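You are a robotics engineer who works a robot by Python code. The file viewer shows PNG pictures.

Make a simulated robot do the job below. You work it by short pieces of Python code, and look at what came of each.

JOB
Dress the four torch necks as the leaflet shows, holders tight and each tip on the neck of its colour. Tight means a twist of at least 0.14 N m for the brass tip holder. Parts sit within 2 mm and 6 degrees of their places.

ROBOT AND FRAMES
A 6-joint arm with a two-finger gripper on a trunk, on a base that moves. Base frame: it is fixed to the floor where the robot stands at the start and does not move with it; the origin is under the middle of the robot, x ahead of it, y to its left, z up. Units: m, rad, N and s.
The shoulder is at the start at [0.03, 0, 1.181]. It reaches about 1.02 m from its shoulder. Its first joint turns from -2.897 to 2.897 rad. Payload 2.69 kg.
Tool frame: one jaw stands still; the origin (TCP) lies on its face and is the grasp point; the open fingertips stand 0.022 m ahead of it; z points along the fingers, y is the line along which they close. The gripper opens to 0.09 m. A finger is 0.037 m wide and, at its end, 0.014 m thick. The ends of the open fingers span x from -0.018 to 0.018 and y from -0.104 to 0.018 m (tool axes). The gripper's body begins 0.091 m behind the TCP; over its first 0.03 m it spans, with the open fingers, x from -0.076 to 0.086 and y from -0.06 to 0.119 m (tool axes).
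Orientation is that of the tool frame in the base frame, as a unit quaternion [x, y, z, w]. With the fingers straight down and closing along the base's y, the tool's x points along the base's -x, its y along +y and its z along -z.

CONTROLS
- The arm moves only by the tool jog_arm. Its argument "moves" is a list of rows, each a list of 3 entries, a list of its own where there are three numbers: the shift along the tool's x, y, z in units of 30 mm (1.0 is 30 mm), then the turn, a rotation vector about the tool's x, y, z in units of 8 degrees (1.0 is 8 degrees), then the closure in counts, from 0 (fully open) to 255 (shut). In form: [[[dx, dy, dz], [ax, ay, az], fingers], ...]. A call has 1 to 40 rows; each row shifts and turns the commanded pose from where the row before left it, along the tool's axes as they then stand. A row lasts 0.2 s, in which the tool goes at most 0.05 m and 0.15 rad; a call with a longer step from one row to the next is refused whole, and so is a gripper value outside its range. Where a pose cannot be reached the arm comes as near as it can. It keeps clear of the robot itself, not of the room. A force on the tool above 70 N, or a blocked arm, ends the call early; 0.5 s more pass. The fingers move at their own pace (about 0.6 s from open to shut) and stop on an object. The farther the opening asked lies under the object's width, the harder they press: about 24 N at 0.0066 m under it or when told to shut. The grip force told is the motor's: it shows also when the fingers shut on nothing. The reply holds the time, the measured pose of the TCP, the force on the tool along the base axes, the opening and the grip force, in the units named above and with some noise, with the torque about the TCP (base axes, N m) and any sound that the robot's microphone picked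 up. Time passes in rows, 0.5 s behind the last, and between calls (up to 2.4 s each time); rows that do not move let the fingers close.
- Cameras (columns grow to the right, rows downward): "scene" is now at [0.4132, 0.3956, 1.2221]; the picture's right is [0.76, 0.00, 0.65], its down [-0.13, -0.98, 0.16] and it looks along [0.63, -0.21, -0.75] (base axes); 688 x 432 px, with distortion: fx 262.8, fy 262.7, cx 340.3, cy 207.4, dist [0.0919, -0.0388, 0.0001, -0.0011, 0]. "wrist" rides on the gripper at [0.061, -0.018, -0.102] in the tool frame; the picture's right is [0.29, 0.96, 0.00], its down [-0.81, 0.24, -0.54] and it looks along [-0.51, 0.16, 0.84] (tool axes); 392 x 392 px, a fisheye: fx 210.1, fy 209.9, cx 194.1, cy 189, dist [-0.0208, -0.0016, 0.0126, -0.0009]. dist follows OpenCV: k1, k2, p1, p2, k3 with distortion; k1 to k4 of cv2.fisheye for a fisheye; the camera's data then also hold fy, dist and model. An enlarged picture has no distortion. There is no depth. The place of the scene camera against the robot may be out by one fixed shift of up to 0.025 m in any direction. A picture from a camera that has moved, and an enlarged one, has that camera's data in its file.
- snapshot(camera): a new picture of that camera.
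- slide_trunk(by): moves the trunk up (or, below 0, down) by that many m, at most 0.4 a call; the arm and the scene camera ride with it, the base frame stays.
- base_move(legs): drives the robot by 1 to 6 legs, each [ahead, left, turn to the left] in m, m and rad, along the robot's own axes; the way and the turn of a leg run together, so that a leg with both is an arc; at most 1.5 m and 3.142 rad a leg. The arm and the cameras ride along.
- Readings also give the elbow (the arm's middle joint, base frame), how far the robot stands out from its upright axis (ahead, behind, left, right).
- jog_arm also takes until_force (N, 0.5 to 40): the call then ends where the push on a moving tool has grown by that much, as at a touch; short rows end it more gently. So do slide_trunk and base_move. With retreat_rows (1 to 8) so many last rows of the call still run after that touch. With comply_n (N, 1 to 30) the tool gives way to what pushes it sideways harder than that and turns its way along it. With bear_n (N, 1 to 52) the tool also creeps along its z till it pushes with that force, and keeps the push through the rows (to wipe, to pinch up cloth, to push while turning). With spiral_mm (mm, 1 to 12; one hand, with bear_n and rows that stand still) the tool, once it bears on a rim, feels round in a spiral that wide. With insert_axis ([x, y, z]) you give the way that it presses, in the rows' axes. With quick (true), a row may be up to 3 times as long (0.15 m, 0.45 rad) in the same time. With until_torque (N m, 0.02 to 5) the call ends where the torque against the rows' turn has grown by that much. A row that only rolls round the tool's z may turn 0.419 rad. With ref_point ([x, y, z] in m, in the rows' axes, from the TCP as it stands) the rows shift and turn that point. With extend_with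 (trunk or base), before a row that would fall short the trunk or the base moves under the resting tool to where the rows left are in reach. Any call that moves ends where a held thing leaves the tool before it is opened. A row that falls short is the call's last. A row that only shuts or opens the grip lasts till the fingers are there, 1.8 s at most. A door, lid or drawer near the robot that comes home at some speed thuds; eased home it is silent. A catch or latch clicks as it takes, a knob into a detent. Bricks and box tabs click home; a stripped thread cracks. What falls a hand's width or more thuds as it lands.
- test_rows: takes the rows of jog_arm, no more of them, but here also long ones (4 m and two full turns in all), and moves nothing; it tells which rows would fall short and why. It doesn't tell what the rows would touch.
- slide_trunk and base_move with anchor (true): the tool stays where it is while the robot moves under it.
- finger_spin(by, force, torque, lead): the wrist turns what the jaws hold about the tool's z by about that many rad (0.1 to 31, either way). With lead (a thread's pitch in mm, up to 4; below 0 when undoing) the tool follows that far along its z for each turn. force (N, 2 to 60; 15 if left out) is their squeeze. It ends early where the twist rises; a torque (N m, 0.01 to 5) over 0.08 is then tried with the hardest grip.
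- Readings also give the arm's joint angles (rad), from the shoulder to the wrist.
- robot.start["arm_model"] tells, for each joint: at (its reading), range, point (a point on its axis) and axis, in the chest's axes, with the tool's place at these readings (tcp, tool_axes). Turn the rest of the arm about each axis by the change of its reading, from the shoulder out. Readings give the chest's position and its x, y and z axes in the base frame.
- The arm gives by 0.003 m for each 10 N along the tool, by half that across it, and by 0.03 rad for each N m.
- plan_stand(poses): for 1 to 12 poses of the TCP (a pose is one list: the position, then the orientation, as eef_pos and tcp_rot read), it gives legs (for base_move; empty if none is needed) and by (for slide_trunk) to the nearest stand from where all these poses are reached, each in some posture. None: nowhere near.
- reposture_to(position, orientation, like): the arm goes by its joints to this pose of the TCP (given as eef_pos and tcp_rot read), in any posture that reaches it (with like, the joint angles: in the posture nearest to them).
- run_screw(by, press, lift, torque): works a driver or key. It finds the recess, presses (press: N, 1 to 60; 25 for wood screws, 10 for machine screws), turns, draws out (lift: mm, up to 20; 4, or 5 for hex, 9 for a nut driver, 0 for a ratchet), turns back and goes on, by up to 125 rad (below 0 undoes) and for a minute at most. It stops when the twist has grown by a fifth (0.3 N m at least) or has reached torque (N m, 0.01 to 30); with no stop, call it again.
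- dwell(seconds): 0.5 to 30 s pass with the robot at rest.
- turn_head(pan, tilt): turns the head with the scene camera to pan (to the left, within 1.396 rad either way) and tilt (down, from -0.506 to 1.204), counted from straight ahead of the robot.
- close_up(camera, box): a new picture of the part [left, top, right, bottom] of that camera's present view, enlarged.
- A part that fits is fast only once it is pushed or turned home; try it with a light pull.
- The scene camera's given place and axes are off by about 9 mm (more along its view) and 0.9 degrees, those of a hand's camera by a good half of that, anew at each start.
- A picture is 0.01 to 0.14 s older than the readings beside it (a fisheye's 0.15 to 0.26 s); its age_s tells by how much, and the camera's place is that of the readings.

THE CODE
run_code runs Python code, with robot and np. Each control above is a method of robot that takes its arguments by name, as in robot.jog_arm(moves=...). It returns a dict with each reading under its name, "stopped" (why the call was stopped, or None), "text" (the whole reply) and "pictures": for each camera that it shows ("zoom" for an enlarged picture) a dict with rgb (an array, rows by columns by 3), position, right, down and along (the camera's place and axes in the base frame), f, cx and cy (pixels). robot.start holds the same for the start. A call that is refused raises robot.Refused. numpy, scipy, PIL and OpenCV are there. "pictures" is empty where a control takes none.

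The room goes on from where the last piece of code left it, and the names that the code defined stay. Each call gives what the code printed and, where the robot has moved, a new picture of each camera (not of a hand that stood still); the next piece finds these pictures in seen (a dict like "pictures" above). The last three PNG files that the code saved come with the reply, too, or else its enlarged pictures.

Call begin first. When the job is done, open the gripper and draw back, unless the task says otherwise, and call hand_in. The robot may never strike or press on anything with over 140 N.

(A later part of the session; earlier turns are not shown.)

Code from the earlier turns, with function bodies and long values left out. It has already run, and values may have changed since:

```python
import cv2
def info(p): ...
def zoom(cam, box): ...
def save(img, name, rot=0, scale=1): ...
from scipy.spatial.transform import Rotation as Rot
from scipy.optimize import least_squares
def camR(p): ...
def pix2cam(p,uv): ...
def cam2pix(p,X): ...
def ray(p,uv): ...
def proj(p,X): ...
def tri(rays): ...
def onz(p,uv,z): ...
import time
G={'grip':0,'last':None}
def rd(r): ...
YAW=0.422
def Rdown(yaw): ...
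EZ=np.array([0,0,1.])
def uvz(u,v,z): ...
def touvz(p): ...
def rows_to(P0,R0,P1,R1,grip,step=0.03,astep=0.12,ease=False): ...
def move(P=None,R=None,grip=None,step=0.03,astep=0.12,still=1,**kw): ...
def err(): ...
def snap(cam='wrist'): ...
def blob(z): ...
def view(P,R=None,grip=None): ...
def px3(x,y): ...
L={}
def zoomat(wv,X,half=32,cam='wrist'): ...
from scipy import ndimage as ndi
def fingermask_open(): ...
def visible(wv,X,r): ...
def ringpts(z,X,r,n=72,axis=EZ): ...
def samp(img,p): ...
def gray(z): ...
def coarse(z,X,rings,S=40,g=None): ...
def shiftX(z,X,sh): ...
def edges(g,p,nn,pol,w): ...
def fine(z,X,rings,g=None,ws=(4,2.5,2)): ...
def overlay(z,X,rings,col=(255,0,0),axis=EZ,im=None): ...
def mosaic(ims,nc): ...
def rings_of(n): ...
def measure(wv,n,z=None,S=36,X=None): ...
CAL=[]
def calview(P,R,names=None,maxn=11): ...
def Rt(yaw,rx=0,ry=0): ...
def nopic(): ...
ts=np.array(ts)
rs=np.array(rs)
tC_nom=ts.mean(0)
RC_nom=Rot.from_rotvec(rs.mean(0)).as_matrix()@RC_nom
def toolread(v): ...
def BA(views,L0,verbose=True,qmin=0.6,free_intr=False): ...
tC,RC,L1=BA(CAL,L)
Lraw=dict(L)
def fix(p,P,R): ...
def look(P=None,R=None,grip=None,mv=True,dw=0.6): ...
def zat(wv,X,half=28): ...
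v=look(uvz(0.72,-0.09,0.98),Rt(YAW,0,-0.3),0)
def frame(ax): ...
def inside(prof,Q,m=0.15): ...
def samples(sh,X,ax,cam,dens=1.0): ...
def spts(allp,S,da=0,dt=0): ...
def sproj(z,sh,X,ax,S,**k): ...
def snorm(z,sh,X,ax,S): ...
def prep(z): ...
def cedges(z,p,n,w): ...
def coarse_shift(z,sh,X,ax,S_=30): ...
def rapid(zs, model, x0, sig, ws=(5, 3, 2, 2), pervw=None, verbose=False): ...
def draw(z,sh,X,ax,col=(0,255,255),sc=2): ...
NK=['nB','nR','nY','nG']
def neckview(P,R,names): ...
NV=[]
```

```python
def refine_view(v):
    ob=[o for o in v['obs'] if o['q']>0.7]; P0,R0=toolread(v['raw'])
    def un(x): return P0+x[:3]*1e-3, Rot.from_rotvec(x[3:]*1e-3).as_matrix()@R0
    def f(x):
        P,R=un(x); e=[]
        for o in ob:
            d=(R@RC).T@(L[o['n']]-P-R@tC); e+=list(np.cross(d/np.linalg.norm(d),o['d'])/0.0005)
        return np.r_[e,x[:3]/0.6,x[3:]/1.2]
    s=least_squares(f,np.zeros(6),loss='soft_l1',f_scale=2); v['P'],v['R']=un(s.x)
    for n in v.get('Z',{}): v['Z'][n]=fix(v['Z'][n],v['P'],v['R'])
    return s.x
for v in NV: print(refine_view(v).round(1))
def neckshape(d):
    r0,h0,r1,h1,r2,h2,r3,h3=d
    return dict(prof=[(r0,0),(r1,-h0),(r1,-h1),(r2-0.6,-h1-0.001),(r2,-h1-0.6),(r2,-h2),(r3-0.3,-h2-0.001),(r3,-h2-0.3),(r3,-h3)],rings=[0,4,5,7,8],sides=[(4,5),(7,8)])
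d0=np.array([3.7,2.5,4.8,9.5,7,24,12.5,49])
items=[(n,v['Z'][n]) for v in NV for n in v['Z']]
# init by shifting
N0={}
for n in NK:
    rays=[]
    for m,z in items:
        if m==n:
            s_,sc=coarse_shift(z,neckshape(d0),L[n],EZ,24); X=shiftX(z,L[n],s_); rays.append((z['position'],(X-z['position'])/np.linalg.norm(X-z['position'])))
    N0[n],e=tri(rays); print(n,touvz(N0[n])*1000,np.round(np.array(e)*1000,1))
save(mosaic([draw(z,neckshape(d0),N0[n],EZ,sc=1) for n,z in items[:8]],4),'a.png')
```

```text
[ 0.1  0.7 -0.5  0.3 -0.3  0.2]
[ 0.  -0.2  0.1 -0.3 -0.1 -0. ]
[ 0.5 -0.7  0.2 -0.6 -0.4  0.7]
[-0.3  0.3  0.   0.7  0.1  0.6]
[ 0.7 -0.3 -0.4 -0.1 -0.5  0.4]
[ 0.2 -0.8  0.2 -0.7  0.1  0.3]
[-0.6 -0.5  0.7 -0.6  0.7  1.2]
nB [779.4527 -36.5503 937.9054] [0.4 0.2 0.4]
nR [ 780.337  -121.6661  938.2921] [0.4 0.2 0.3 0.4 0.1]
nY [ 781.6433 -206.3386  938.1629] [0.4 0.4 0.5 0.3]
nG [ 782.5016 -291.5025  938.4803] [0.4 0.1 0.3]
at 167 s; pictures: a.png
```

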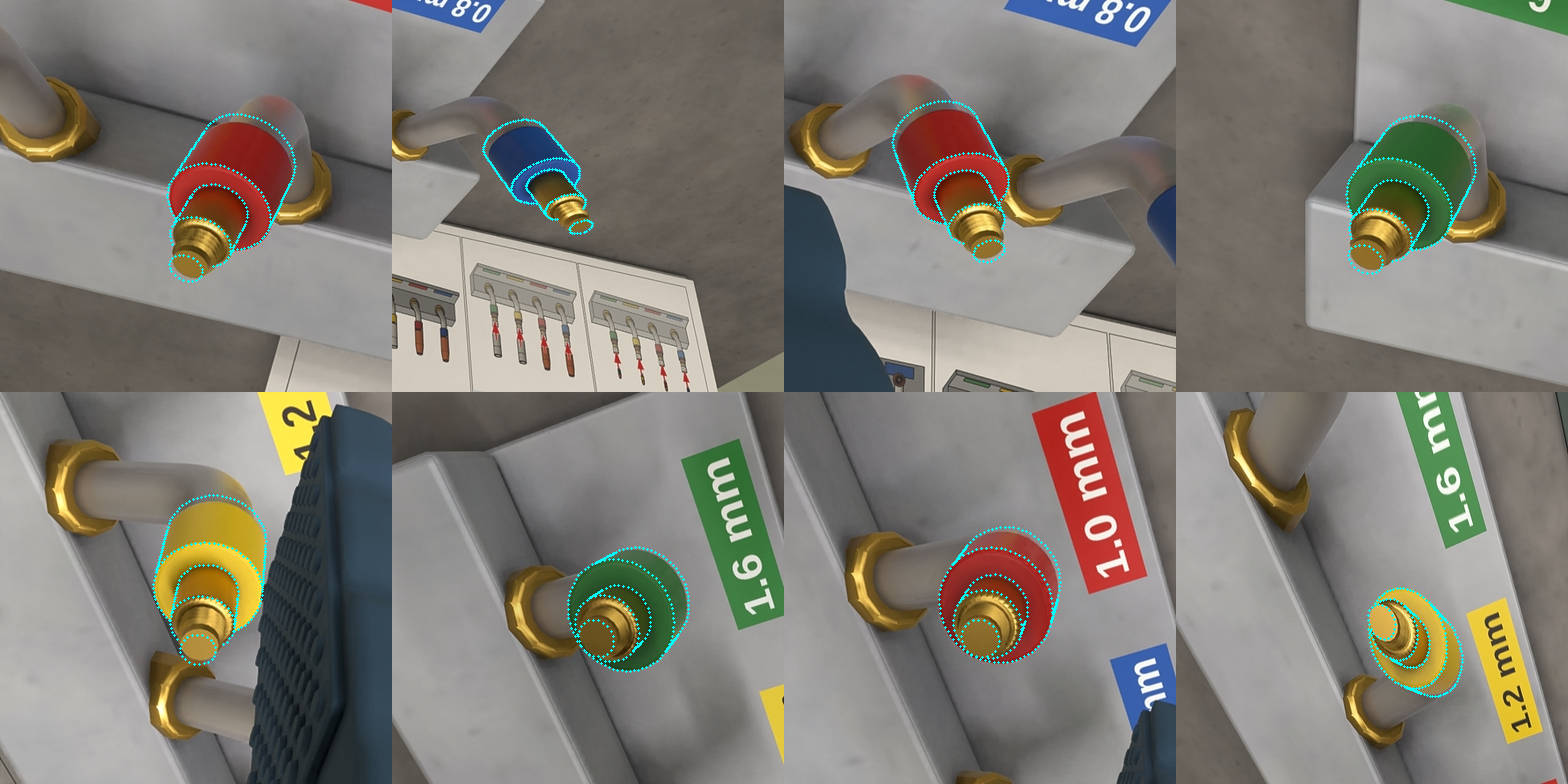

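```python
zs=[z for n,z in items]
def model(x,k):
    i=NK.index(items[k][0]); z=zs[k]
    X=N0[NK[i]]+x[8+3*i:11+3*i]*1e-3+(z['right']*x[28+2*k]+z['down']*x[29+2*k])*1e-3
    return neckshape(x[:8]),X,np.array([x[20+2*i]*0.01,x[21+2*i]*0.01,1])
x0=np.r_[3.7,2.5,4.8,9.5,7,23.5,12.4,46.5,np.zeros(20+2*len(zs))]
sig=np.r_[0.5,0.01,0.01,2,0.5,2,0.5,2,np.ones(12)*2,np.ones(8)*3,np.ones(2*len(zs))*0.2]
t0=time.time(); x,sd,q=rapid(zs,model,x0,sig,ws=(5,4,3,2,2)); print(time.time()-t0,q)
print('dims',x[:8].round(2),sd[:8].round(2))
for i,n in enumerate(NK): print(n,(touvz(N0[n]+x[8+3*i:11+3*i]*1e-3)*1000).round(2),sd[8+3*i:11+3*i].round(2),'tilt%',x[20+2*i:22+2*i].round(2),sd[20+2*i:22+2*i].round(2))
print(x[28:].round(2))
save(mosaic([draw(z,*model(x,k),sc=2)[200:680,150:630] for k,z in list(enumerate(zs))[:6]],3),'a.png')
xn=x.copy()
```

```text
6.521615982055664 0.8022488750767913
dims [ 3.94  2.5   4.8   7.77  6.91 21.97 12.4  43.61] [0.02 0.01 0.01 0.09 0.01 0.06 0.01 0.09]
nB [779.55 -36.33 936.42] [0.13 0.14 0.19] tilt% [0.04 0.09] [0.21 0.18]
nR [ 780.61 -121.43  936.38] [0.11 0.1  0.17] tilt% [ 0.25 -0.06] [0.14 0.15]
nY [ 781.51 -206.46  936.48] [0.12 0.11 0.19] tilt% [-0.03 -0.09] [0.16 0.16]
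nG [ 782.56 -291.54  936.36] [0.16 0.12 0.24] tilt% [0.1  0.07] [0.21 0.17]
[ 0.06 -0.02 -0.03  0.05  0.    0.03 -0.07  0.04  0.05 -0.06  0.08  0.04 -0.13 -0.08 -0.1   0.03  0.15  0.01 -0.03 -0.02 -0.01 -0.03  0.01 -0.09  0.04 -0.05
 -0.01 -0.01 -0.08 -0.19]
at 167 s; pictures: a.png
```

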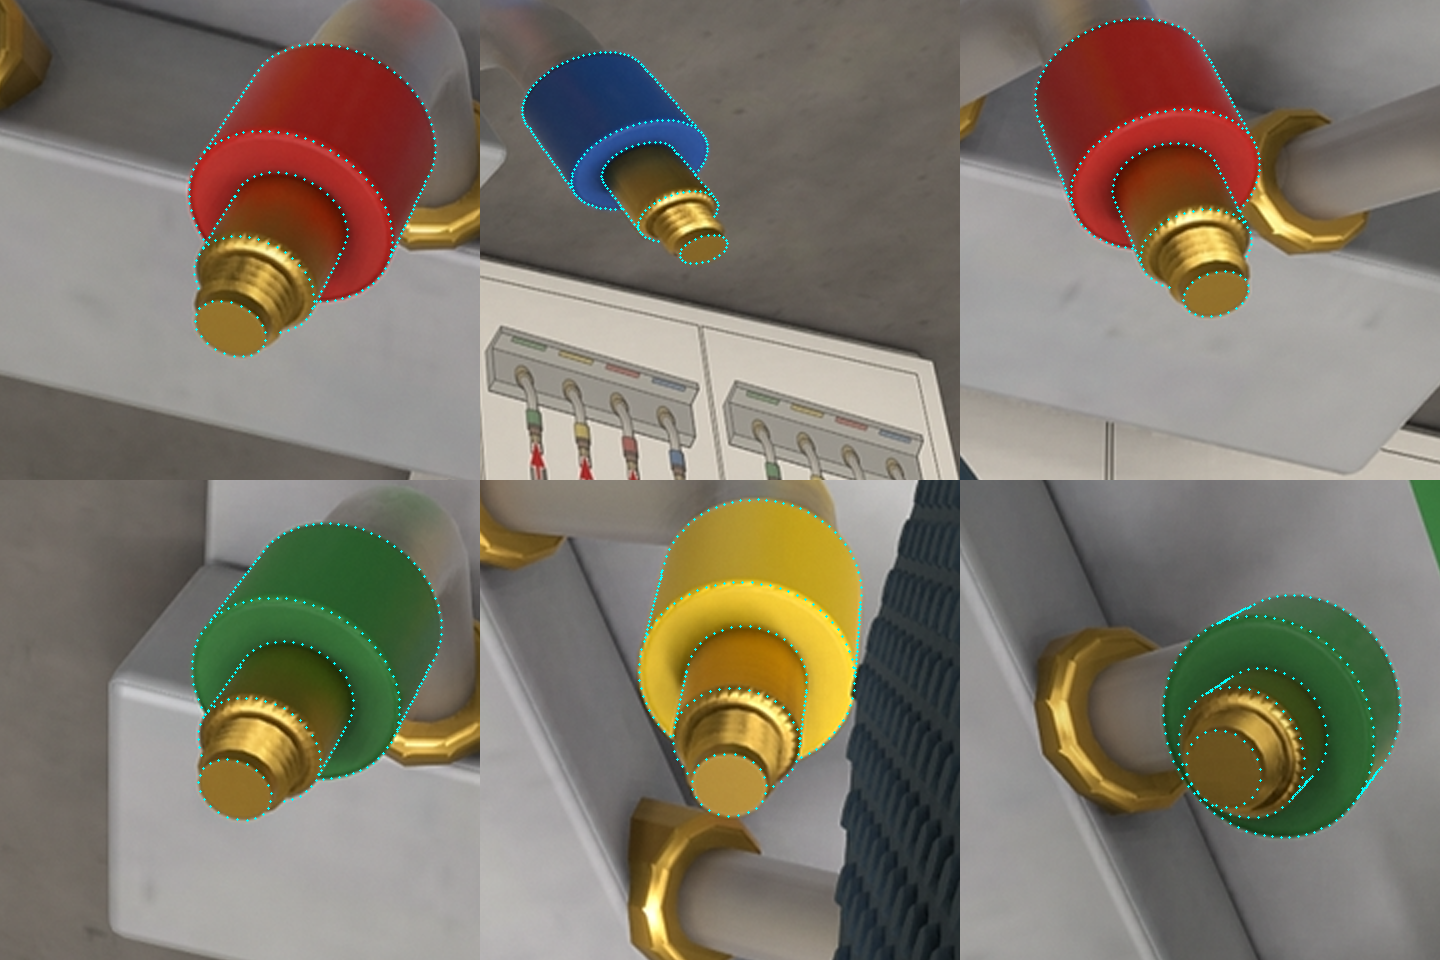

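```python
for i,n in enumerate(NK): L[n]=N0[n]+xn[8+3*i:11+3*i]*1e-3; L[n][2]=0.9364
SH={'neck':neckshape(xn[:8])}
def insshape(d): r0,ri,h1,r1,h2=d; return dict(prof=[(r0,0),(r0,-h1),(r1,-h1-0.001),(r1,-h2)],rings=[0,1,2,3],sides=[(0,1),(2,3)],extra=[(ri,0)])
def difshape(d): r0,ri,h=d; return dict(prof=[(r0,0),(r0,-h)],rings=[0,1],sides=[(0,1)],extra=[(ri,0)])
def copshape(d): r0,ri,h1,r1,h=d; return dict(prof=[(r0,0),(r1,-h1),(r1,-h)],rings=[0,2],sides=[(0,1),(1,2)],extra=[(ri,0)])
def holshape(d): r0,ri,h1,r1,h=d; return dict(prof=[(r0,0),(r0,-h1),(r1,-h1-0.001),(r1,-h)],rings=[0,3],sides=[(0,1),(2,3)],extra=[(ri,0)])
def tipshape(d): r0,h1,r1,h2,r2,h3=d; return dict(prof=[(r0,0),(r1,-h1),(r1,-h2),(r2,-h2-0.001),(r2,-h3)],rings=[0,3,4],sides=[(0,1),(3,4)])
DIM={}
out=[]
for key,fn,dd in [('ins',insshape,[9.5,7.4,10.5,12,14]),('dif',difshape,[9.35,6.4,14]),('hol',holshape,[5.85,4.2,13,8.2,26]),('t',tipshape,[2.65,8,4.2,12,4.4,24])]:
    it=[(o['n'],fix(o['z'],v['P'],v['R'])) for v in CAL for o in v['obs'] if o['n'].startswith(key) and o['q']>0.6 and o['n']!='holA']
    it=[(n,z) for n,z in it if (L[n]-z['position'])[2]/np.linalg.norm(L[n]-z['position'])>-0.92][:12]
    nd=len(dd)
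    def mdl(x,k): n,z=it[k]; return fn(x[:nd]),L[n]+(z['right']*x[nd+2*k]+z['down']*x[nd+1+2*k])*1e-3,EZ
    x,sd,q=rapid([z for n,z in it],mdl,np.r_[dd,np.zeros(2*len(it))],np.r_[np.ones(nd)*2,np.ones(2*len(it))*0.1],ws=(8,6,4,3,2))
    print(key,len(it),x[:nd].round(2),sd[:nd].round(2),round(q,2)); DIM[key]=x[:nd]; SH[key]=fn(x[:nd])
    for k in (0,len(it)//2,len(it)-1):
        c=(proj(it[k][1],L[it[k][0]]-[0,0,0.009])[0]*2).astype(int); c=np.clip(c,170,784-170)
        out.append(draw(it[k][1],*mdl(x,k))[c[1]-170:c[1]+170,c[0]-170:c[0]+170])
save(np.hstack([np.vstack(out[i*3:i*3+3]) for i in range(4)]),'a.png')
```

```text
ins 12 [ 9.51  7.23 10.27 12.38 10.19] [0.02 0.02 0.05 0.01 0.06] 0.83
dif 12 [ 9.29  6.2  13.28] [0.01 0.03 0.06] 0.79
hol 10 [ 5.83  4.06 13.01  8.43 25.77] [0.02 0.02 2.   0.04 0.13] 0.66
t 12 [ 2.77  7.92  4.56 10.36  4.47 24.51] [0.05 1.95 0.45 0.08 0.03 0.08] 0.87
at 167 s; pictures: a.png
```

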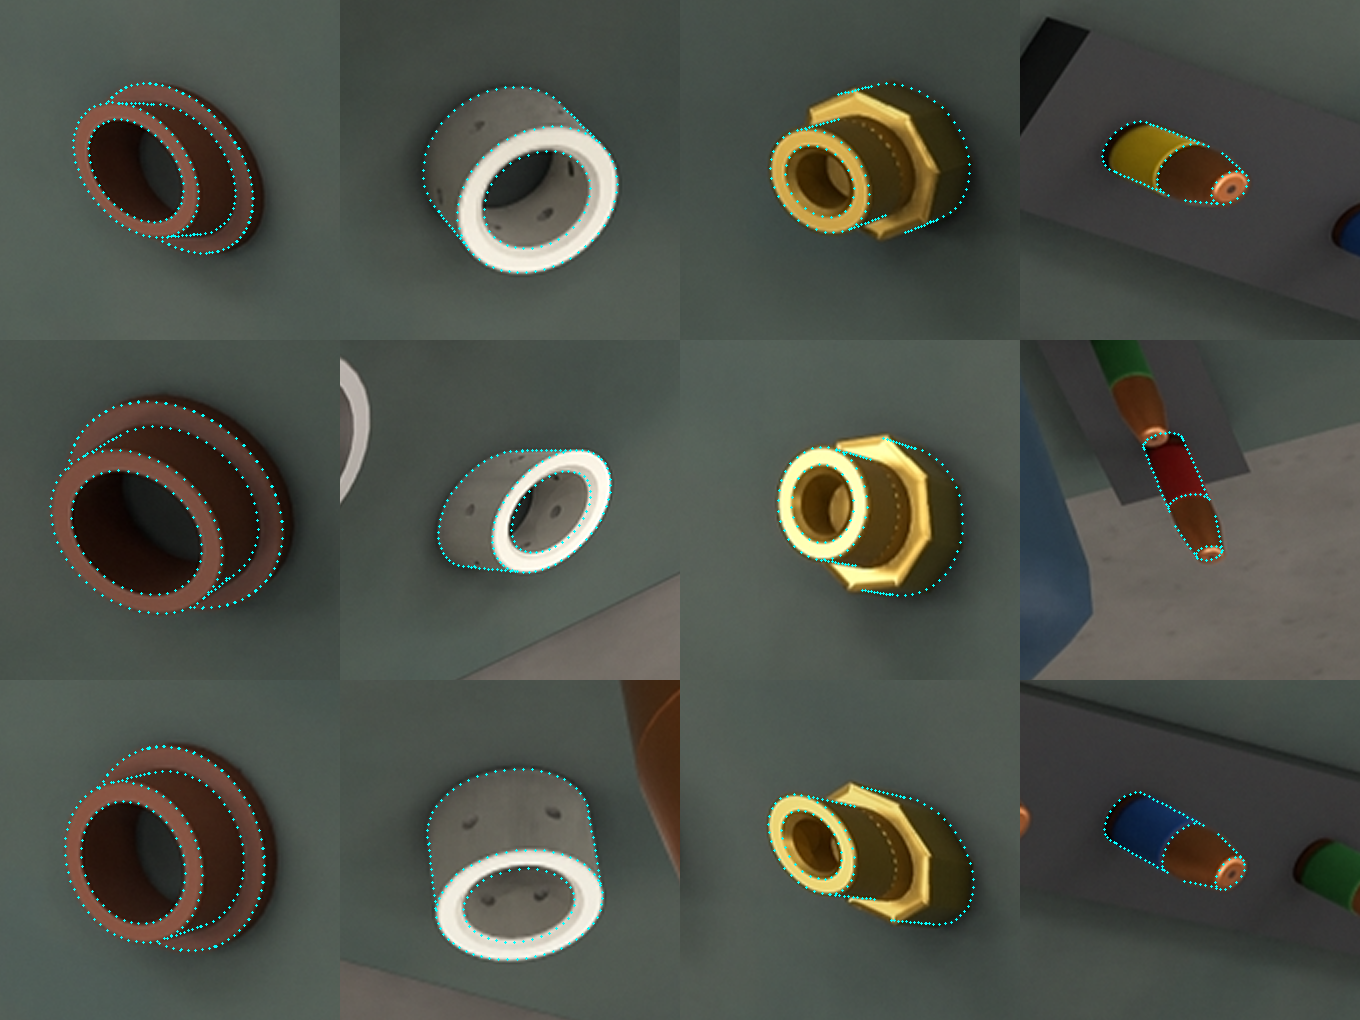

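```python
DIM['ins']=np.array([9.5,7.25,10.3,12.4,13.5]); SH['ins']=insshape(DIM['ins'])
move(uvz(0.66,0.03,1.0),Rt(YAW),0)
move(uvz(0.57,0.03,0.90),Rt(YAW),0); print(err())
def toolpic(z): return fix(z,np.zeros(3),np.eye(3))
def line(im,zt,a,b,col,sc):
    p=(proj(zt,np.array([a,b])*1e-3)+.5)*sc-.5; cv2.line(im,tuple(np.round(p[0]).astype(int)),tuple(np.round(p[1]).astype(int)),col,1,cv2.LINE_AA)
ims=[];FZ={}
for g in [200,230]:
    r=move(grip=g); zt=toolpic(zoom('wrist',[110,120,240,250])); FZ[g]=zt; print(r['gripper_width'])
    im=cv2.resize(zt['rgb'],None,fx=2,fy=2,interpolation=cv2.INTER_CUBIC); im=np.clip(im*1.5,0,255).astype(np.uint8); wd=r['gripper_width']*1000
    for zz in (-20,-10,0,10,22): line(im,zt,(-18,0,zz),(18,0,zz),(255,255,0),2)
    for xx in (-18,0,18): line(im,zt,(xx,0,-20),(xx,0,22),(255,255,0),2)
    for zz in (0,10,22): line(im,zt,(-18,-wd,zz),(18,-wd,zz),(255,0,0),2)
    for xx in (-18,0,18): line(im,zt,(xx,-wd,0),(xx,-wd,22),(255,0,0),2)
    ims.append(im)
save(np.hstack(ims),'a.png')
```

```text
(array([ 0.4, -0.1, -0.8]), array([-0.002 , -0.0004, -0.0068]))
0.0195
0.0091
at 173 s; pictures: scene, wrist, a.png
```

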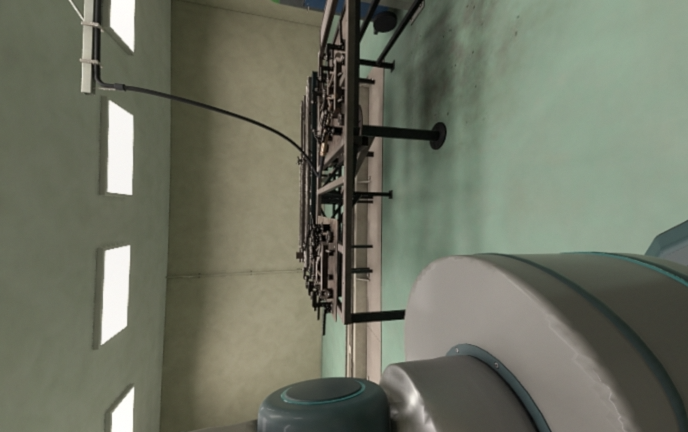

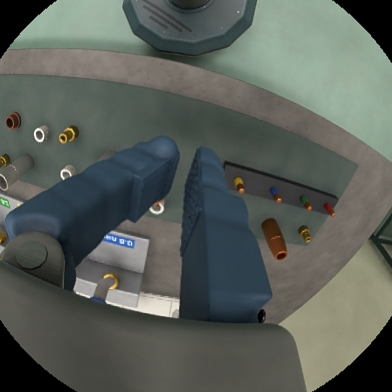

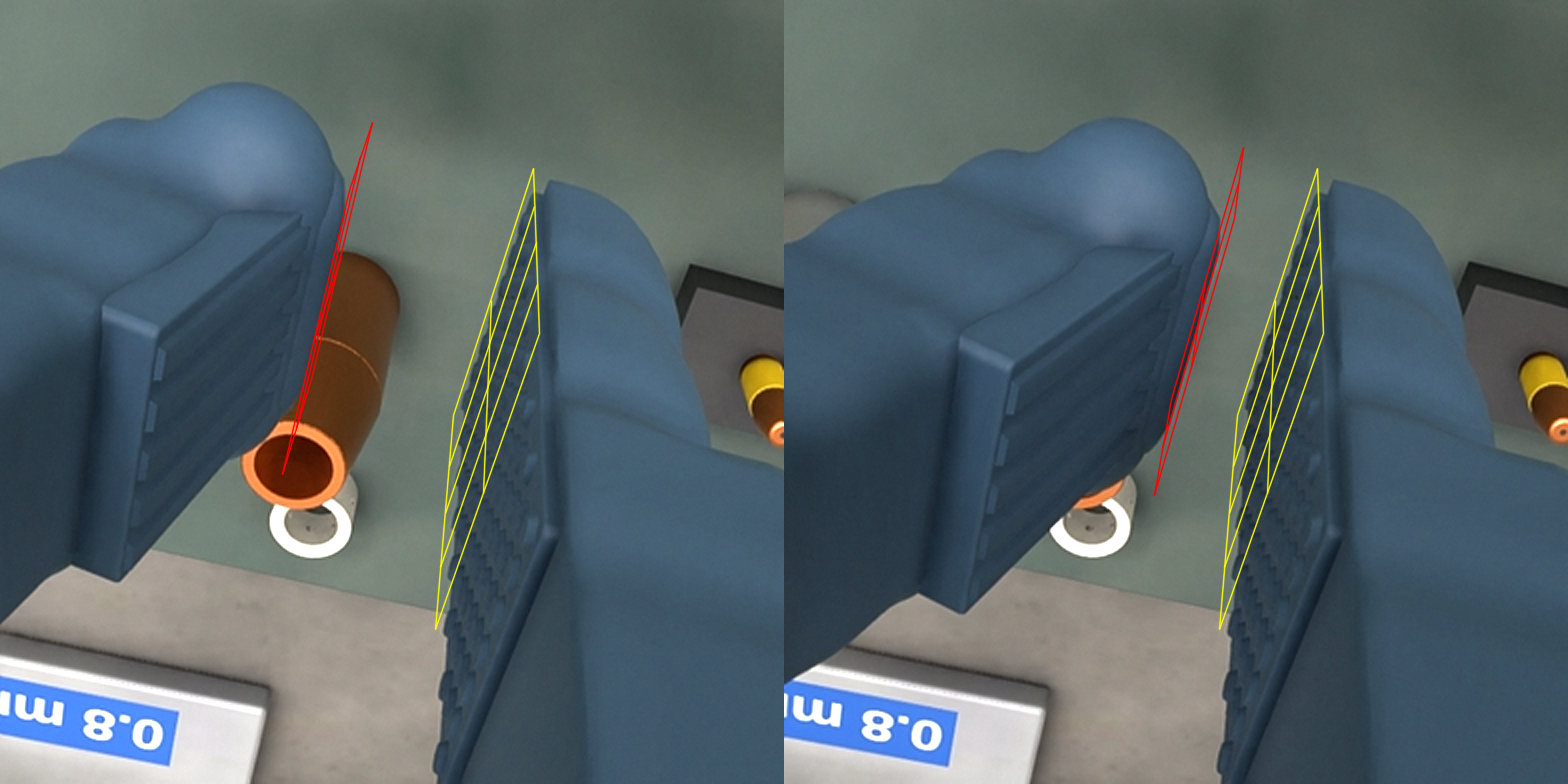

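```python
def down_until(dz,f=2.5,step=0.002,**kw):
    n=int(np.ceil(dz/step)); d=G['R'].T@np.array([0,0,-dz/n])/0.03
    r=robot.jog_arm(moves=[[d.tolist(),[0,0,0],G['grip']]]*n,until_force=f,**kw); G['last']=r
    if r['stopped']: G['P']=np.array(r['eef_pos'])
    else: G['P']=G['P']-[0,0,dz]
    return r
move(uvz(0.57,0.035,0.83),grip=200); move(uvz(0.57,0.035,0.812),step=0.01); print(err())
r=down_until(0.014,2.5,0.001); print(r['text'])
r=robot.dwell(seconds=1); print(r['eef_pos'],r['mean force'])
r=robot.jog_arm(moves=[[[0,0,-0.01/0.03],[0,0,0],200],[[0,0,0],[0,0,0],200]]); print(r['eef_pos'],r['contact_force'])
G['P']=G['P']+[0,0,0.01]
r=robot.dwell(seconds=1); print(r['eef_pos'],r['mean force'],G['P'],uvz(0.57,0.035,0.812))
```

```text
(array([-1. ,  0.1,  0. ]), array([ 0.0024, -0.0015, -0.0072]))
time_s: 177.5
eef_pos: [0.5053, 0.2663, 0.8061]
tcp_rot: [-0.207, 0.978, 0.001, 0.001]
contact_force: [1.2, -0.2, -0.4]
torque: [-0.04, 0.0, 0.02]
gripper_width: 0.0193
grasp_force: 0.1
joint angles: [-0.803, 0.379, 0.0, 2.309, 0.002, 0.45, 0.386]
elbow: [0.3636, 0.1199, 1.3644]
joints allow a turn about the tool's z of: [2.618, -3.316]
trunk travel left (down, up): [-0.07, 0.47]
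robot x, y, heading: [0.2045, -0.014, 0.004]
stands out: [0.362, 0.27, 0.391, 0.27]
chest position: [0.2063, -0.0123, 1.0001]
chest axes: [[1.0, 0.0001, -0.0018], [-0.0001, 1.0, -0.0014], [0.0018, 0.0014, 1.0]]
head pan, tilt: [1.349, 0.002]
stopped in row 9: the force on the tool changed by as much as was asked; the commanded pose now lies on the row's line, as far along as the tool got
[0.5053, 0.2664, 0.8061] [0.7, -0.81, 1.03]
[0.5054, 0.2646, 0.8151] [0.2, -0.6, -0.8]
[0.505, 0.2647, 0.8149] [-0.03, 0.11, -0.34] [0.5053 0.2663 0.8161] [0.5057 0.2654 0.812 ]
at 180 s; pictures: scene, wrist
```

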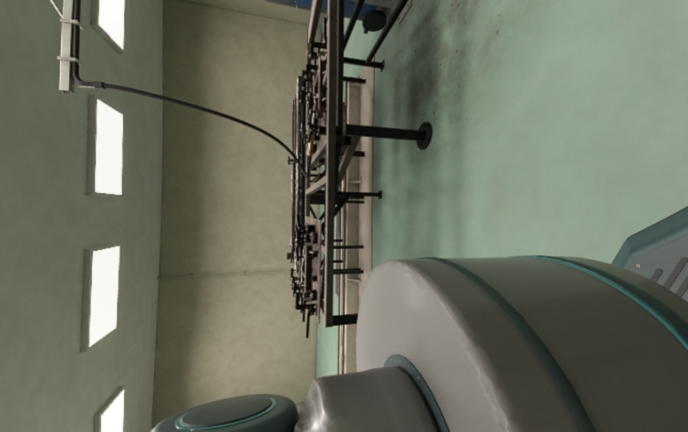

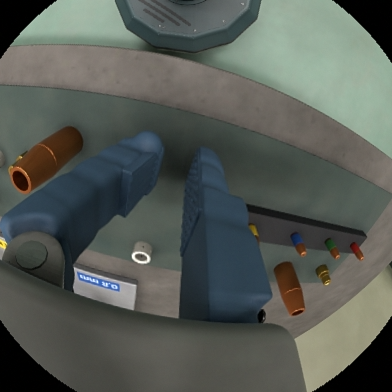

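```python
def down_until(dz,f=2.5,step=0.002,**kw):
    n=int(np.ceil(dz/step-1e-9)); d=G['R'].T@np.array([0,0,-dz/n])/0.03
    r=robot.jog_arm(moves=[[d.tolist(),[0,0,0],G['grip']]]*n,until_force=f,**kw); G['last']=r
    G['P']=G['P'].copy()
    if r['stopped']: G['P'][2]=max(G['P'][2]-dz,min(G['P'][2],r['eef_pos'][2]))
    else: G['P'][2]-=dz
    return r
def feel(n=1,t=0.6):
    F=[];T=[];P=[]
    for i in range(n):
        r=robot.dwell(seconds=t); F.append(r['mean force']);T.append(r['torque']);P.append(r['eef_pos'])
    G['last']=r
    return np.mean(P,0),np.mean(F,0),np.mean(T,0)
G['P']=uvz(0.57,0.035,0.8155)
for g in [235,200,160]:
    move(uvz(0.57,0.035,0.813),grip=g,step=0.01); p0,f0,t0_=feel(3)
    r=down_until(0.012,4,0.001); w_=r['gripper_width']
    move(G['P']-[0,0,0.001]); p,f,t=feel(4)
    print(g,w_,'free z',p0[2].round(4),'touch',p.round(4),G['P'][2],'F',(f-f0).round(1),'T tool',(G['R'].T@(t-t0_)).round(3))
    move(G['P']+[0,0,0.008])
```

```text
235 0.0063 free z 0.8138 touch [0.5044 0.2653 0.8044] 0.8034 F [ 0.7 -0.1  0.9] T tool [ 0.019  0.009 -0.02 ]
200 0.0197 free z 0.8153 touch [0.5054 0.2655 0.8041] 0.8031 F [ 0.4 -1.8  3.6] T tool [ 0.05   0.001 -0.02 ]
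160 0.0336 free z 0.813 touch [0.5051 0.2677 0.8059] 0.8049 F [-1.2  1.3  3.9] T tool [-0.032  0.002 -0.022]
at 207 s; pictures: scene, wrist
```

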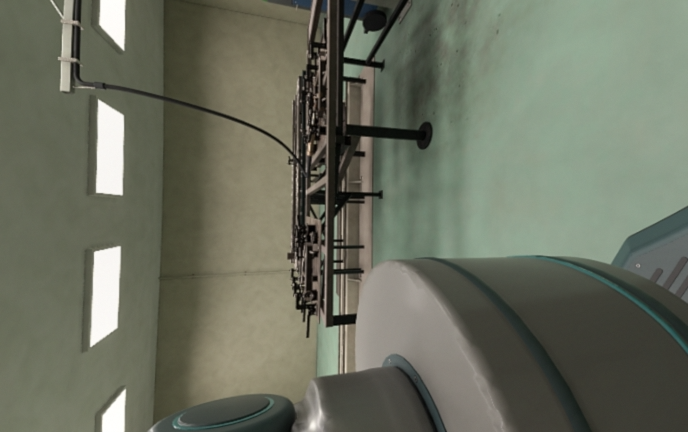

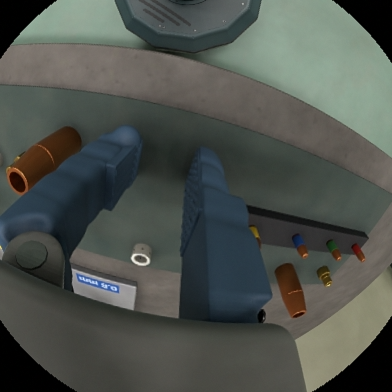

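```python
for g,pts,wd in [(200,[(240,82),(330,160),(165,120),(300,100),(200,92)],19.5),(230,[(1115-784,118),(1206-784,200),(1040-784,155),(1175-784,140),(1075-784,128)],9.1)]:
    zt=FZ[g]; ds=np.array([ray(zt,((x+.5)/2-.5,(y+.5)/2-.5))[1] for x,y in pts])
    a=np.linalg.lstsq(ds,np.ones(len(ds)),rcond=None)[0]; c=a/np.linalg.norm(a); al=np.arccos(1/np.linalg.norm(a))
    for dist in (0.11,0.12,0.13,0.14): print(g,wd,dist,((tC+c*dist)*1000).round(1),round(np.sin(al)*dist*1000,1))
move(uvz(0.57,0.035,0.92),grip=200); move(uvz(0.58,0.0,1.0))
r=robot.turn_head(pan=-0.42, tilt=0.62); print(r['stopped'],r['head pan, tilt'],r['contact_force'])
s=snap('scene'); z=zoom('scene',[0,150,260,432]); save(np.clip(z['rgb']*1.8,0,255).astype(np.uint8),'a.png',0,1.5)
```

```text
200 19.5 0.11 [ 20.5 -28.7  -8.4] 7.9
200 19.5 0.12 [ 16.7 -29.9   0.7] 8.6
200 19.5 0.13 [ 12.9 -31.1   9.9] 9.3
200 19.5 0.14 [  9.1 -32.3  19.1] 10.0
230 9.1 0.11 [ 18.9 -20.2  -8.3] 8.4
230 9.1 0.12 [ 15.  -20.6   0.8] 9.1
230 9.1 0.13 [ 11.1 -21.   10. ] 9.9
230 9.1 0.14 [  7.1 -21.4  19.2] 10.7
None [-0.419, 0.618] [0.2, 0.1, 0.1]
at 212 s; pictures: scene, wrist, a.png
```

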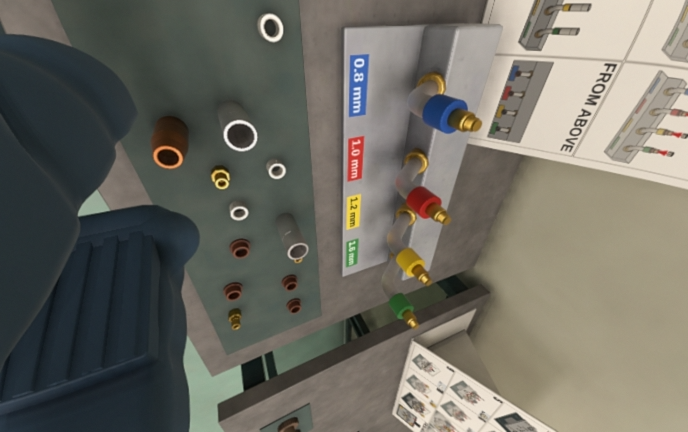

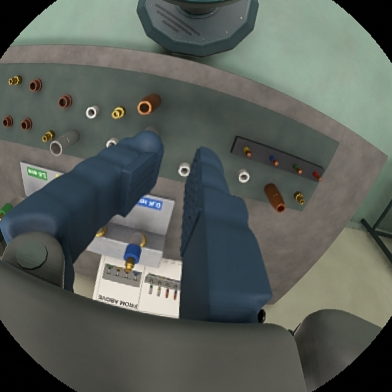

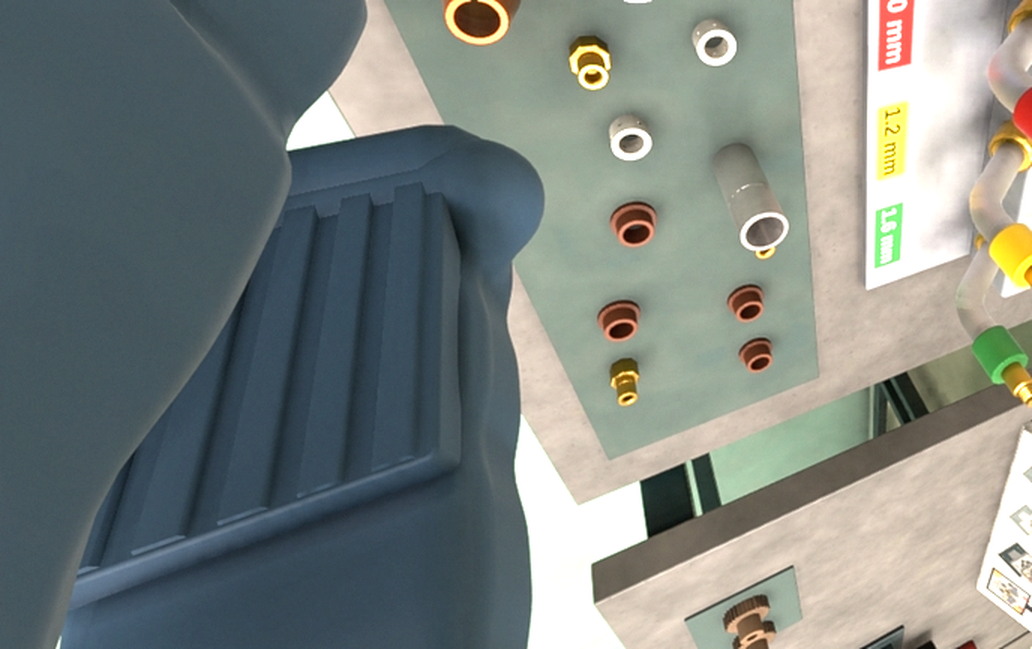

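```python
r=robot.turn_head(pan=1.35, tilt=0.0); print(r['stopped'],r['head pan, tilt'])
wt=toolpic(snap())
def onx(zt,uv,x): o,d=ray(zt,uv); return ((o+d*(x-o[0])/d[0])*1000).round(1)
for nm,uv in [('pivot',(32,255)),('mov tip',(148,131)),('mov out1',(125,142)),('mov out2',(80,163)),('mov out3',(30,200)),('mov out4',(8,225)),('mov in pad top',(125,178)),('mov in',(70,255)),('fix tip',(205,147)),('fix out1',(222,165)),('fix out2',(229,192)),('fix step',(245,198)),('fix out3',(250,228)),('fix out4',(272,295)),('fix in',(208,212))]:
    print(nm,onx(wt,uv,0.018),onx(wt,uv,0.008))
```

```text
None [1.347, 0.002]
pivot [ 18.  -44.  -85.3] [  8.  -50.4 -79.9]
mov tip [ 18.  -33.8  22. ] [  8.  -38.   51.7]
mov out1 [ 18.  -41.3  -5.2] [  8.  -47.1  18.4]
mov out2 [ 18.  -52.  -37.7] [  8.  -60.2 -21.5]
mov out3 [ 18.  -57.  -67.2] [  8.  -66.4 -57.7]
mov out4 [ 18.  -57.  -79.7] [  8.  -66.4 -73. ]
mov in pad top [ 18.  -30.5 -40.1] [  8.  -33.9 -24.4]
mov in [ 18.  -34.4 -81.1] [  8.  -38.7 -74.7]
fix tip [18.   5.1 20.5] [ 8.   9.8 49.8]
fix out1 [18.  14.3 -1.6] [ 8.  21.  22.8]
fix out2 [ 18.   14.2 -30.1] [  8.   20.9 -12.2]
fix step [ 18.   22.  -31.7] [  8.   30.5 -14.1]
fix out3 [ 18.   19.6 -52.7] [  8.   27.5 -39.9]
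fix out4 [ 18.   21.  -81.7] [  8.   29.2 -75.5]
fix in [ 18.    3.  -48.7] [  8.    7.2 -35. ]
at 214 s; pictures: scene, wrist
```

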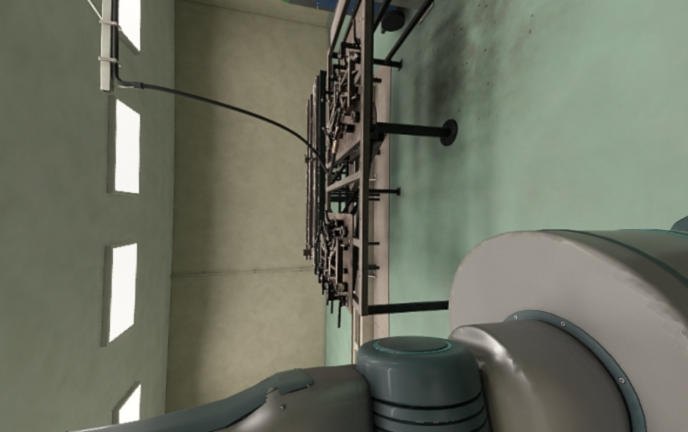

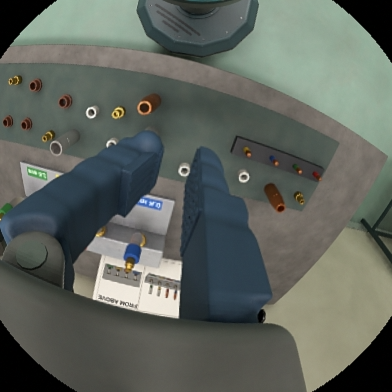

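```python
MAT=0.7825
RAD={'ins':0.0125,'dif':0.0095,'hol':0.0086,'gre':0.0126,'cop':0.0126}
GR={'ins':0.0095,'dif':0.0093,'hol':0.0078,'gre':0.0125,'cop':0.0125}
def kind(n): return 't' if n[0]=='t' else n[:3]
RAD['t']=0.0046; GR['t']=0.0045
ONMAT={n for n in L if n[0]!='n'}
NTOP={n:0.9364 for n in NK}
def boxes(w):
    return [(-.02,.02,0,.02,.022),(-.02,.02,0,.03,-.02),(-.02,.02,-w-.024,-w,.022),(-.02,.02,-w-.04,-w,0.0),(-.025,.025,-w-.045,-.02,-.03),(-.076,.086,-.06,.119,-.091),(-.09,.1,-.07,.13,-.121),(-.05,.17,.06,.17,-.09)]
def clearance(P,R,w,skip=()):
    ob=[(n,L[n],RAD[kind(n)],L[n][2]) for n in ONMAT if n not in skip]+[(n,L[n],0.013,NTOP[n]) for n in NK if n not in skip]
    best=(1,None)
    for n,X,r,top in ob:
        q=R.T@(X-P)
        for x0,x1,y0,y1,zb in boxes(w):
            if P[2]-zb>top+0.006: continue
            d=np.hypot(max(x0-q[0],0,q[0]-x1),max(y0-q[1],0,q[1]-y1))-r
            if d<best[0]: best=(d,n)
    return best
def pickpose(n,yaw,tipz,gap=0.002):
    R=Rdown(yaw); P=L[n]+R[:,1]*(GR[kind(n)]+gap); P[2]=tipz+0.022; return P,R
for n in sorted(ONMAT):
    k=kind(n); tipz={'ins':MAT+0.004,'dif':MAT+0.001,'hol':MAT+0.001,'gre':MAT+0.02,'cop':MAT+0.015,'t':0.797}[k]
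    print(n,[(d,round(clearance(*pickpose(n,YAW+np.deg2rad(d),tipz),2*GR[k]+0.01,[n])[0]*1000)) for d in (-90,-45,0,22,45,68,90,112,135)])
```

```text
cop1 [(-90, -2), (-45, 2), (0, 11), (22, 10), (45, 21), (68, 26), (90, 24), (112, 22), (135, 17)]
cop2 [(-90, -13), (-45, 4), (0, -13), (22, -13), (45, 3), (68, -6), (90, -3), (112, -5), (135, 3)]
dif1 [(-90, -5), (-45, -2), (0, 11), (22, 9), (45, 22), (68, 11), (90, 13), (112, 16), (135, -1)]
dif2 [(-90, -13), (-45, -5), (0, 2), (22, 15), (45, 7), (68, -7), (90, -3), (112, -5), (135, -2)]
dif3 [(-90, -13), (-45, -13), (0, 6), (22, 1), (45, 13), (68, 14), (90, 17), (112, 13), (135, 8)]
dif4 [(-90, -13), (-45, -7), (0, 6), (22, -3), (45, -13), (68, -13), (90, -1), (112, 12), (135, 11)]
grey1 [(-90, -13), (-45, 6), (0, 6), (22, 3), (45, 9), (68, 24), (90, 30), (112, 19), (135, 15)]
grey2 [(-90, -13), (-45, -13), (0, 1), (22, 0), (45, 4), (68, 19), (90, 28), (112, 24), (135, 15)]
holA [(-90, -1), (-45, 13), (0, -6), (22, -9), (45, 7), (68, 21), (90, 25), (112, 20), (135, 19)]
holB [(-90, -13), (-45, 7), (0, -2), (22, -2), (45, -2), (68, 5), (90, 8), (112, 3), (135, -13)]
holC [(-90, -13), (-45, -13), (0, 2), (22, 0), (45, 1), (68, 14), (90, 21), (112, 15), (135, -4)]
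holD [(-90, 18), (-45, 4), (0, 9), (22, 4), (45, 10), (68, 18), (90, 20), (112, 12), (135, -1)]
ins1 [(-90, -13), (-45, 2), (0, 19), (22, 13), (45, 6), (68, 7), (90, -13), (112, -10), (135, -11)]
ins2 [(-90, -13), (-45, -13), (0, 6), (22, 3), (45, 7), (68, 23), (90, 30), (112, 24), (135, 9)]
ins3 [(-90, 7), (-45, 2), (0, -9), (22, -2), (45, 14), (68, 23), (90, 23), (112, 16), (135, 7)]
ins4 [(-90, -13), (-45, -13), (0, 16), (22, 13), (45, 12), (68, 23), (90, 29), (112, 24), (135, 11)]
tB [(-90, 16), (-45, 11), (0, -5), (22, -5), (45, 10), (68, 12), (90, -4), (112, 0), (135, -4)]
tG [(-90, 14), (-45, 11), (0, -5), (22, -5), (45, -6), (68, -5), (90, -7), (112, 3), (135, 11)]
tR [(-90, 24), (-45, 11), (0, -5), (22, -5), (45, 10), (68, 10), (90, 14), (112, 10), (135, 13)]
tY [(-90, 13), (-45, 11), (0, 19), (22, 15), (45, 13), (68, 5), (90, 3), (112, 6), (135, 1)]
at 214 s; pictures: none, as the robot has not moved
```

```python
def g_of(w): return int(np.clip(round(np.interp(w,[0,0.0085,0.0193,0.0338,0.0548,0.0901],[252,230,200,160,100,0])),0,255))
def see(v,sh,X0,ax0=EZ,sig=(2,2,0.6,0.3,0.3),half=34,cs=24,zc=0.006,z=None,ws=(5,3,2,2)):
    z=zat(v,X0-ax0*zc,half) if z is None else z
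    X1=X0
    if cs:
        s_,sc=coarse_shift(z,sh,X0,ax0,cs); o,d=ray(z,proj(z,X0)[0]+s_); X1=o+d*(X0[2]-o[2])/d[2]
    def m(x,k): a=ax0+np.array([x[3],x[4],0])*0.01; return sh,X1+x[:3]*1e-3,a/np.linalg.norm(a)
    x,sd,q=rapid([z],m,np.zeros(5),sig,ws=ws); _,X,ax=m(x,0)
    return dict(X=X,ax=ax,q=q,sd=sd,z=z,sh=sh,t=v['R'].T@(X-v['P']),ta=v['R'].T@ax)
def pic(o,sc=2,br=1.0):
    z=dict(o['z']); z['rgb']=np.clip(z['rgb']*br,0,255).astype(np.uint8); return draw(z,o['sh'],o['X'],o['ax'],sc=sc)
def mm(a): return (np.array(a)*1000).round(2)
SAFE=1.02
def travel(P,R,zsafe=SAFE,grip=None):
    P=np.array(P,float)
    if G['P'][2]<zsafe-1e-4: move([*G['P'][:2],zsafe],step=0.025,still=0)
    move([*P[:2],max(zsafe,P[2])],R,grip=grip,step=0.035,astep=0.14,still=0)
    return move(P,R,step=0.025)
n='ins4'; yaw=YAW+np.pi/2
Pp,Rp=pickpose(n,yaw,MAT+0.004,gap=0.002)
travel(Pp+[0,0,0.03],Rp,grip=g_of(0.029)); print(err(),G['last']['joint angles'],G['last']['gripper_width'])
v=look(mv=False); o=see(v,SH['ins'],L[n]); print(mm(o['t']),o['q'],o['sd'],mm(o['X']-L[n]))
save(pic(o,2,1.4),'a.png')
```

```text
(array([-0.6, -0.6, -0.8]), array([ 0.    ,  0.    , -0.0017])) [0.122, 0.515, 0.0, 1.911, -0.002, 0.714, -2.11] 0.0284
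[  0.09 -12.65  42.48] 0.591643875333851 [0.0563 0.0915 0.2652 0.2629 0.2684] [ 0.19 -0.08 -0.04]
at 222 s; pictures: scene, wrist, a.png
```

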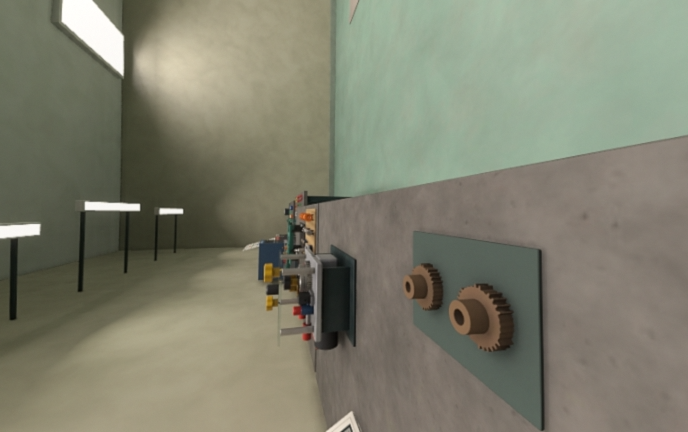

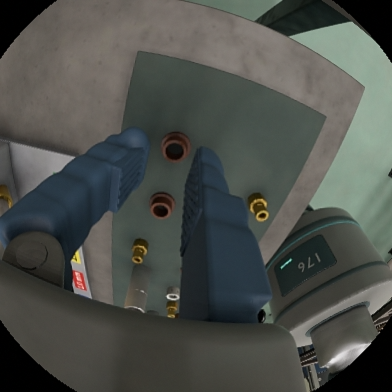

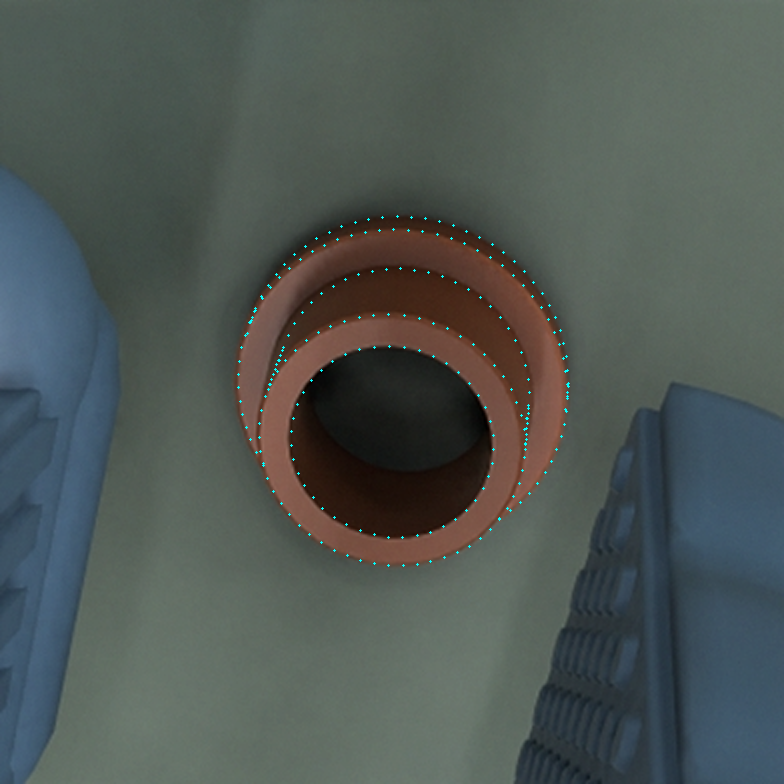

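```python
def centre(sh,X0,txy,tol=0.00045,tries=4,**kw):
    for i in range(tries):
        v=look(mv=False); o=see(v,sh,X0,**kw); e=np.r_[o['t'][:2]-txy,0]
        print('  centre',mm(o['t']),'q',round(o['q'],2))
        if np.abs(e).max()<tol or i==tries-1: break
        assert np.abs(e).max()<0.004
        d=G['R']@e; d[2]=0; move(G['P']+d*0.9)
    return v,o
e=np.r_[o['t'][:2]-[0,-0.0115],0]
move(G['P']+G['R']@e+[0,0,-0.026],step=0.01)
v,o=centre(SH['ins'],L[n],np.array([0,-0.0108]))
print(v['P'][2]-0.022-MAT)
r=down_until(0.006,2.0,0.001); print(r['stopped'],r['eef_pos'],r['contact_force'],r['eef_pos'][2]-0.022-MAT)
v=look(mv=False); o=see(v,SH['ins'],L[n]); print(mm(o['t']),o['q'],G['last']['mean force'])
save(pic(o,2,1.4),'a.png')
```

```text
centre [ -0.08 -11.95  16.37] q 0.5
  centre [  0.37 -10.4   15.96] q 0.53
0.007264350354563076
stopped in row 6: the force on the tool changed by as much as was asked; the commanded pose now lies on the row's line, as far along as the tool got [0.7451, -0.077, 0.8081] [0.3, 0.5, 1.4] 0.0036000000000000476
[  0.22 -10.69  12.63] 0.4927968388303466 [-0.09, 0.15, 0.66]
at 228 s; pictures: scene, wrist, a.png
```

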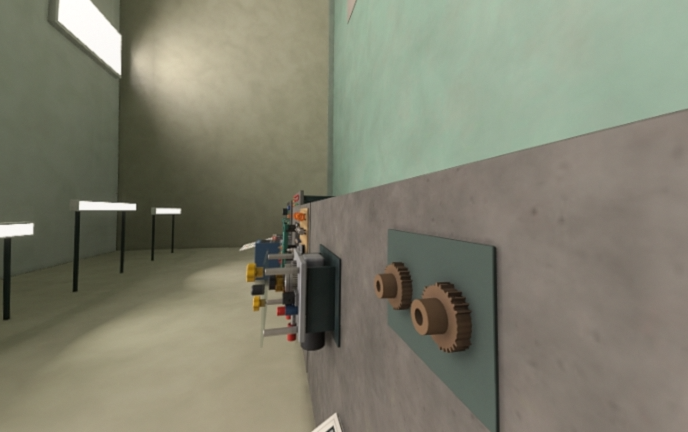

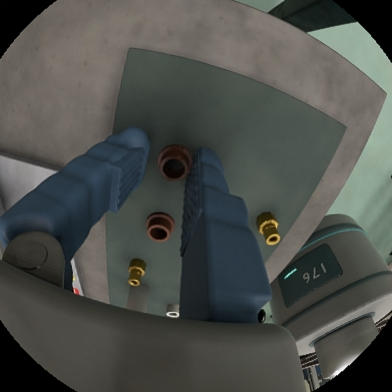

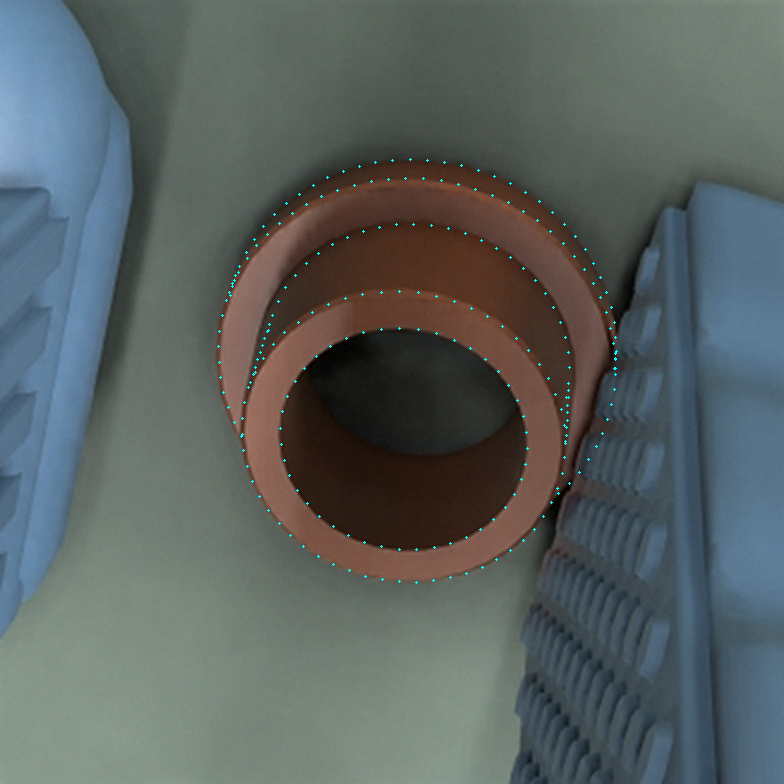

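```python
def grip(g,still=1):
    G['grip']=int(g); r=robot.jog_arm(moves=[[[0,0,0],[0,0,0],G['grip']]]*(1+still)); G['last']=r; return r
r=grip(g_of(0.0225)); print(r['gripper_width'],r['grasp_force'])
r=grip(g_of(0.0145)); print(r['gripper_width'],r['grasp_force'],r['contact_force'])
v=look(mv=False); o=see(v,SH['ins'],L[n]-Rp[:,1]*-0.001,sig=(2,2,1,5,5)); print(mm(o['t']),o['ta'],o['q'],G['last']['mean force'])
a=pic(o,2,1.4)
move(G['P']+[0,0,0.02],step=0.008)
v=look(mv=False); o=see(v,SH['ins'],v['P']+v['R']@o['t'],sig=(2,2,1,5,5)); print(mm(o['t']),o['ta'],o['q'],o['sd'],G['last']['mean force'],v['w'])
save(np.hstack([a,pic(o,2,1.4)]),'a.png')
```

```text
0.0231 0.1
0.0166 8.0 [0.4, -0.4, 0.7]
[ 0.15 -9.28 12.29] [-0.0094  0.0219 -0.9997] 0.6507242950783878 [-0.18, -0.16, 0.06]
[ 0.08 -9.3  12.52] [-0.0059  0.0213 -0.9998] 0.6451119395423615 [0.0692 0.1098 0.244  0.7017 0.5861] [-0.42, -0.31, -0.16] 0.0166
at 232 s; pictures: scene, wrist, a.png
```

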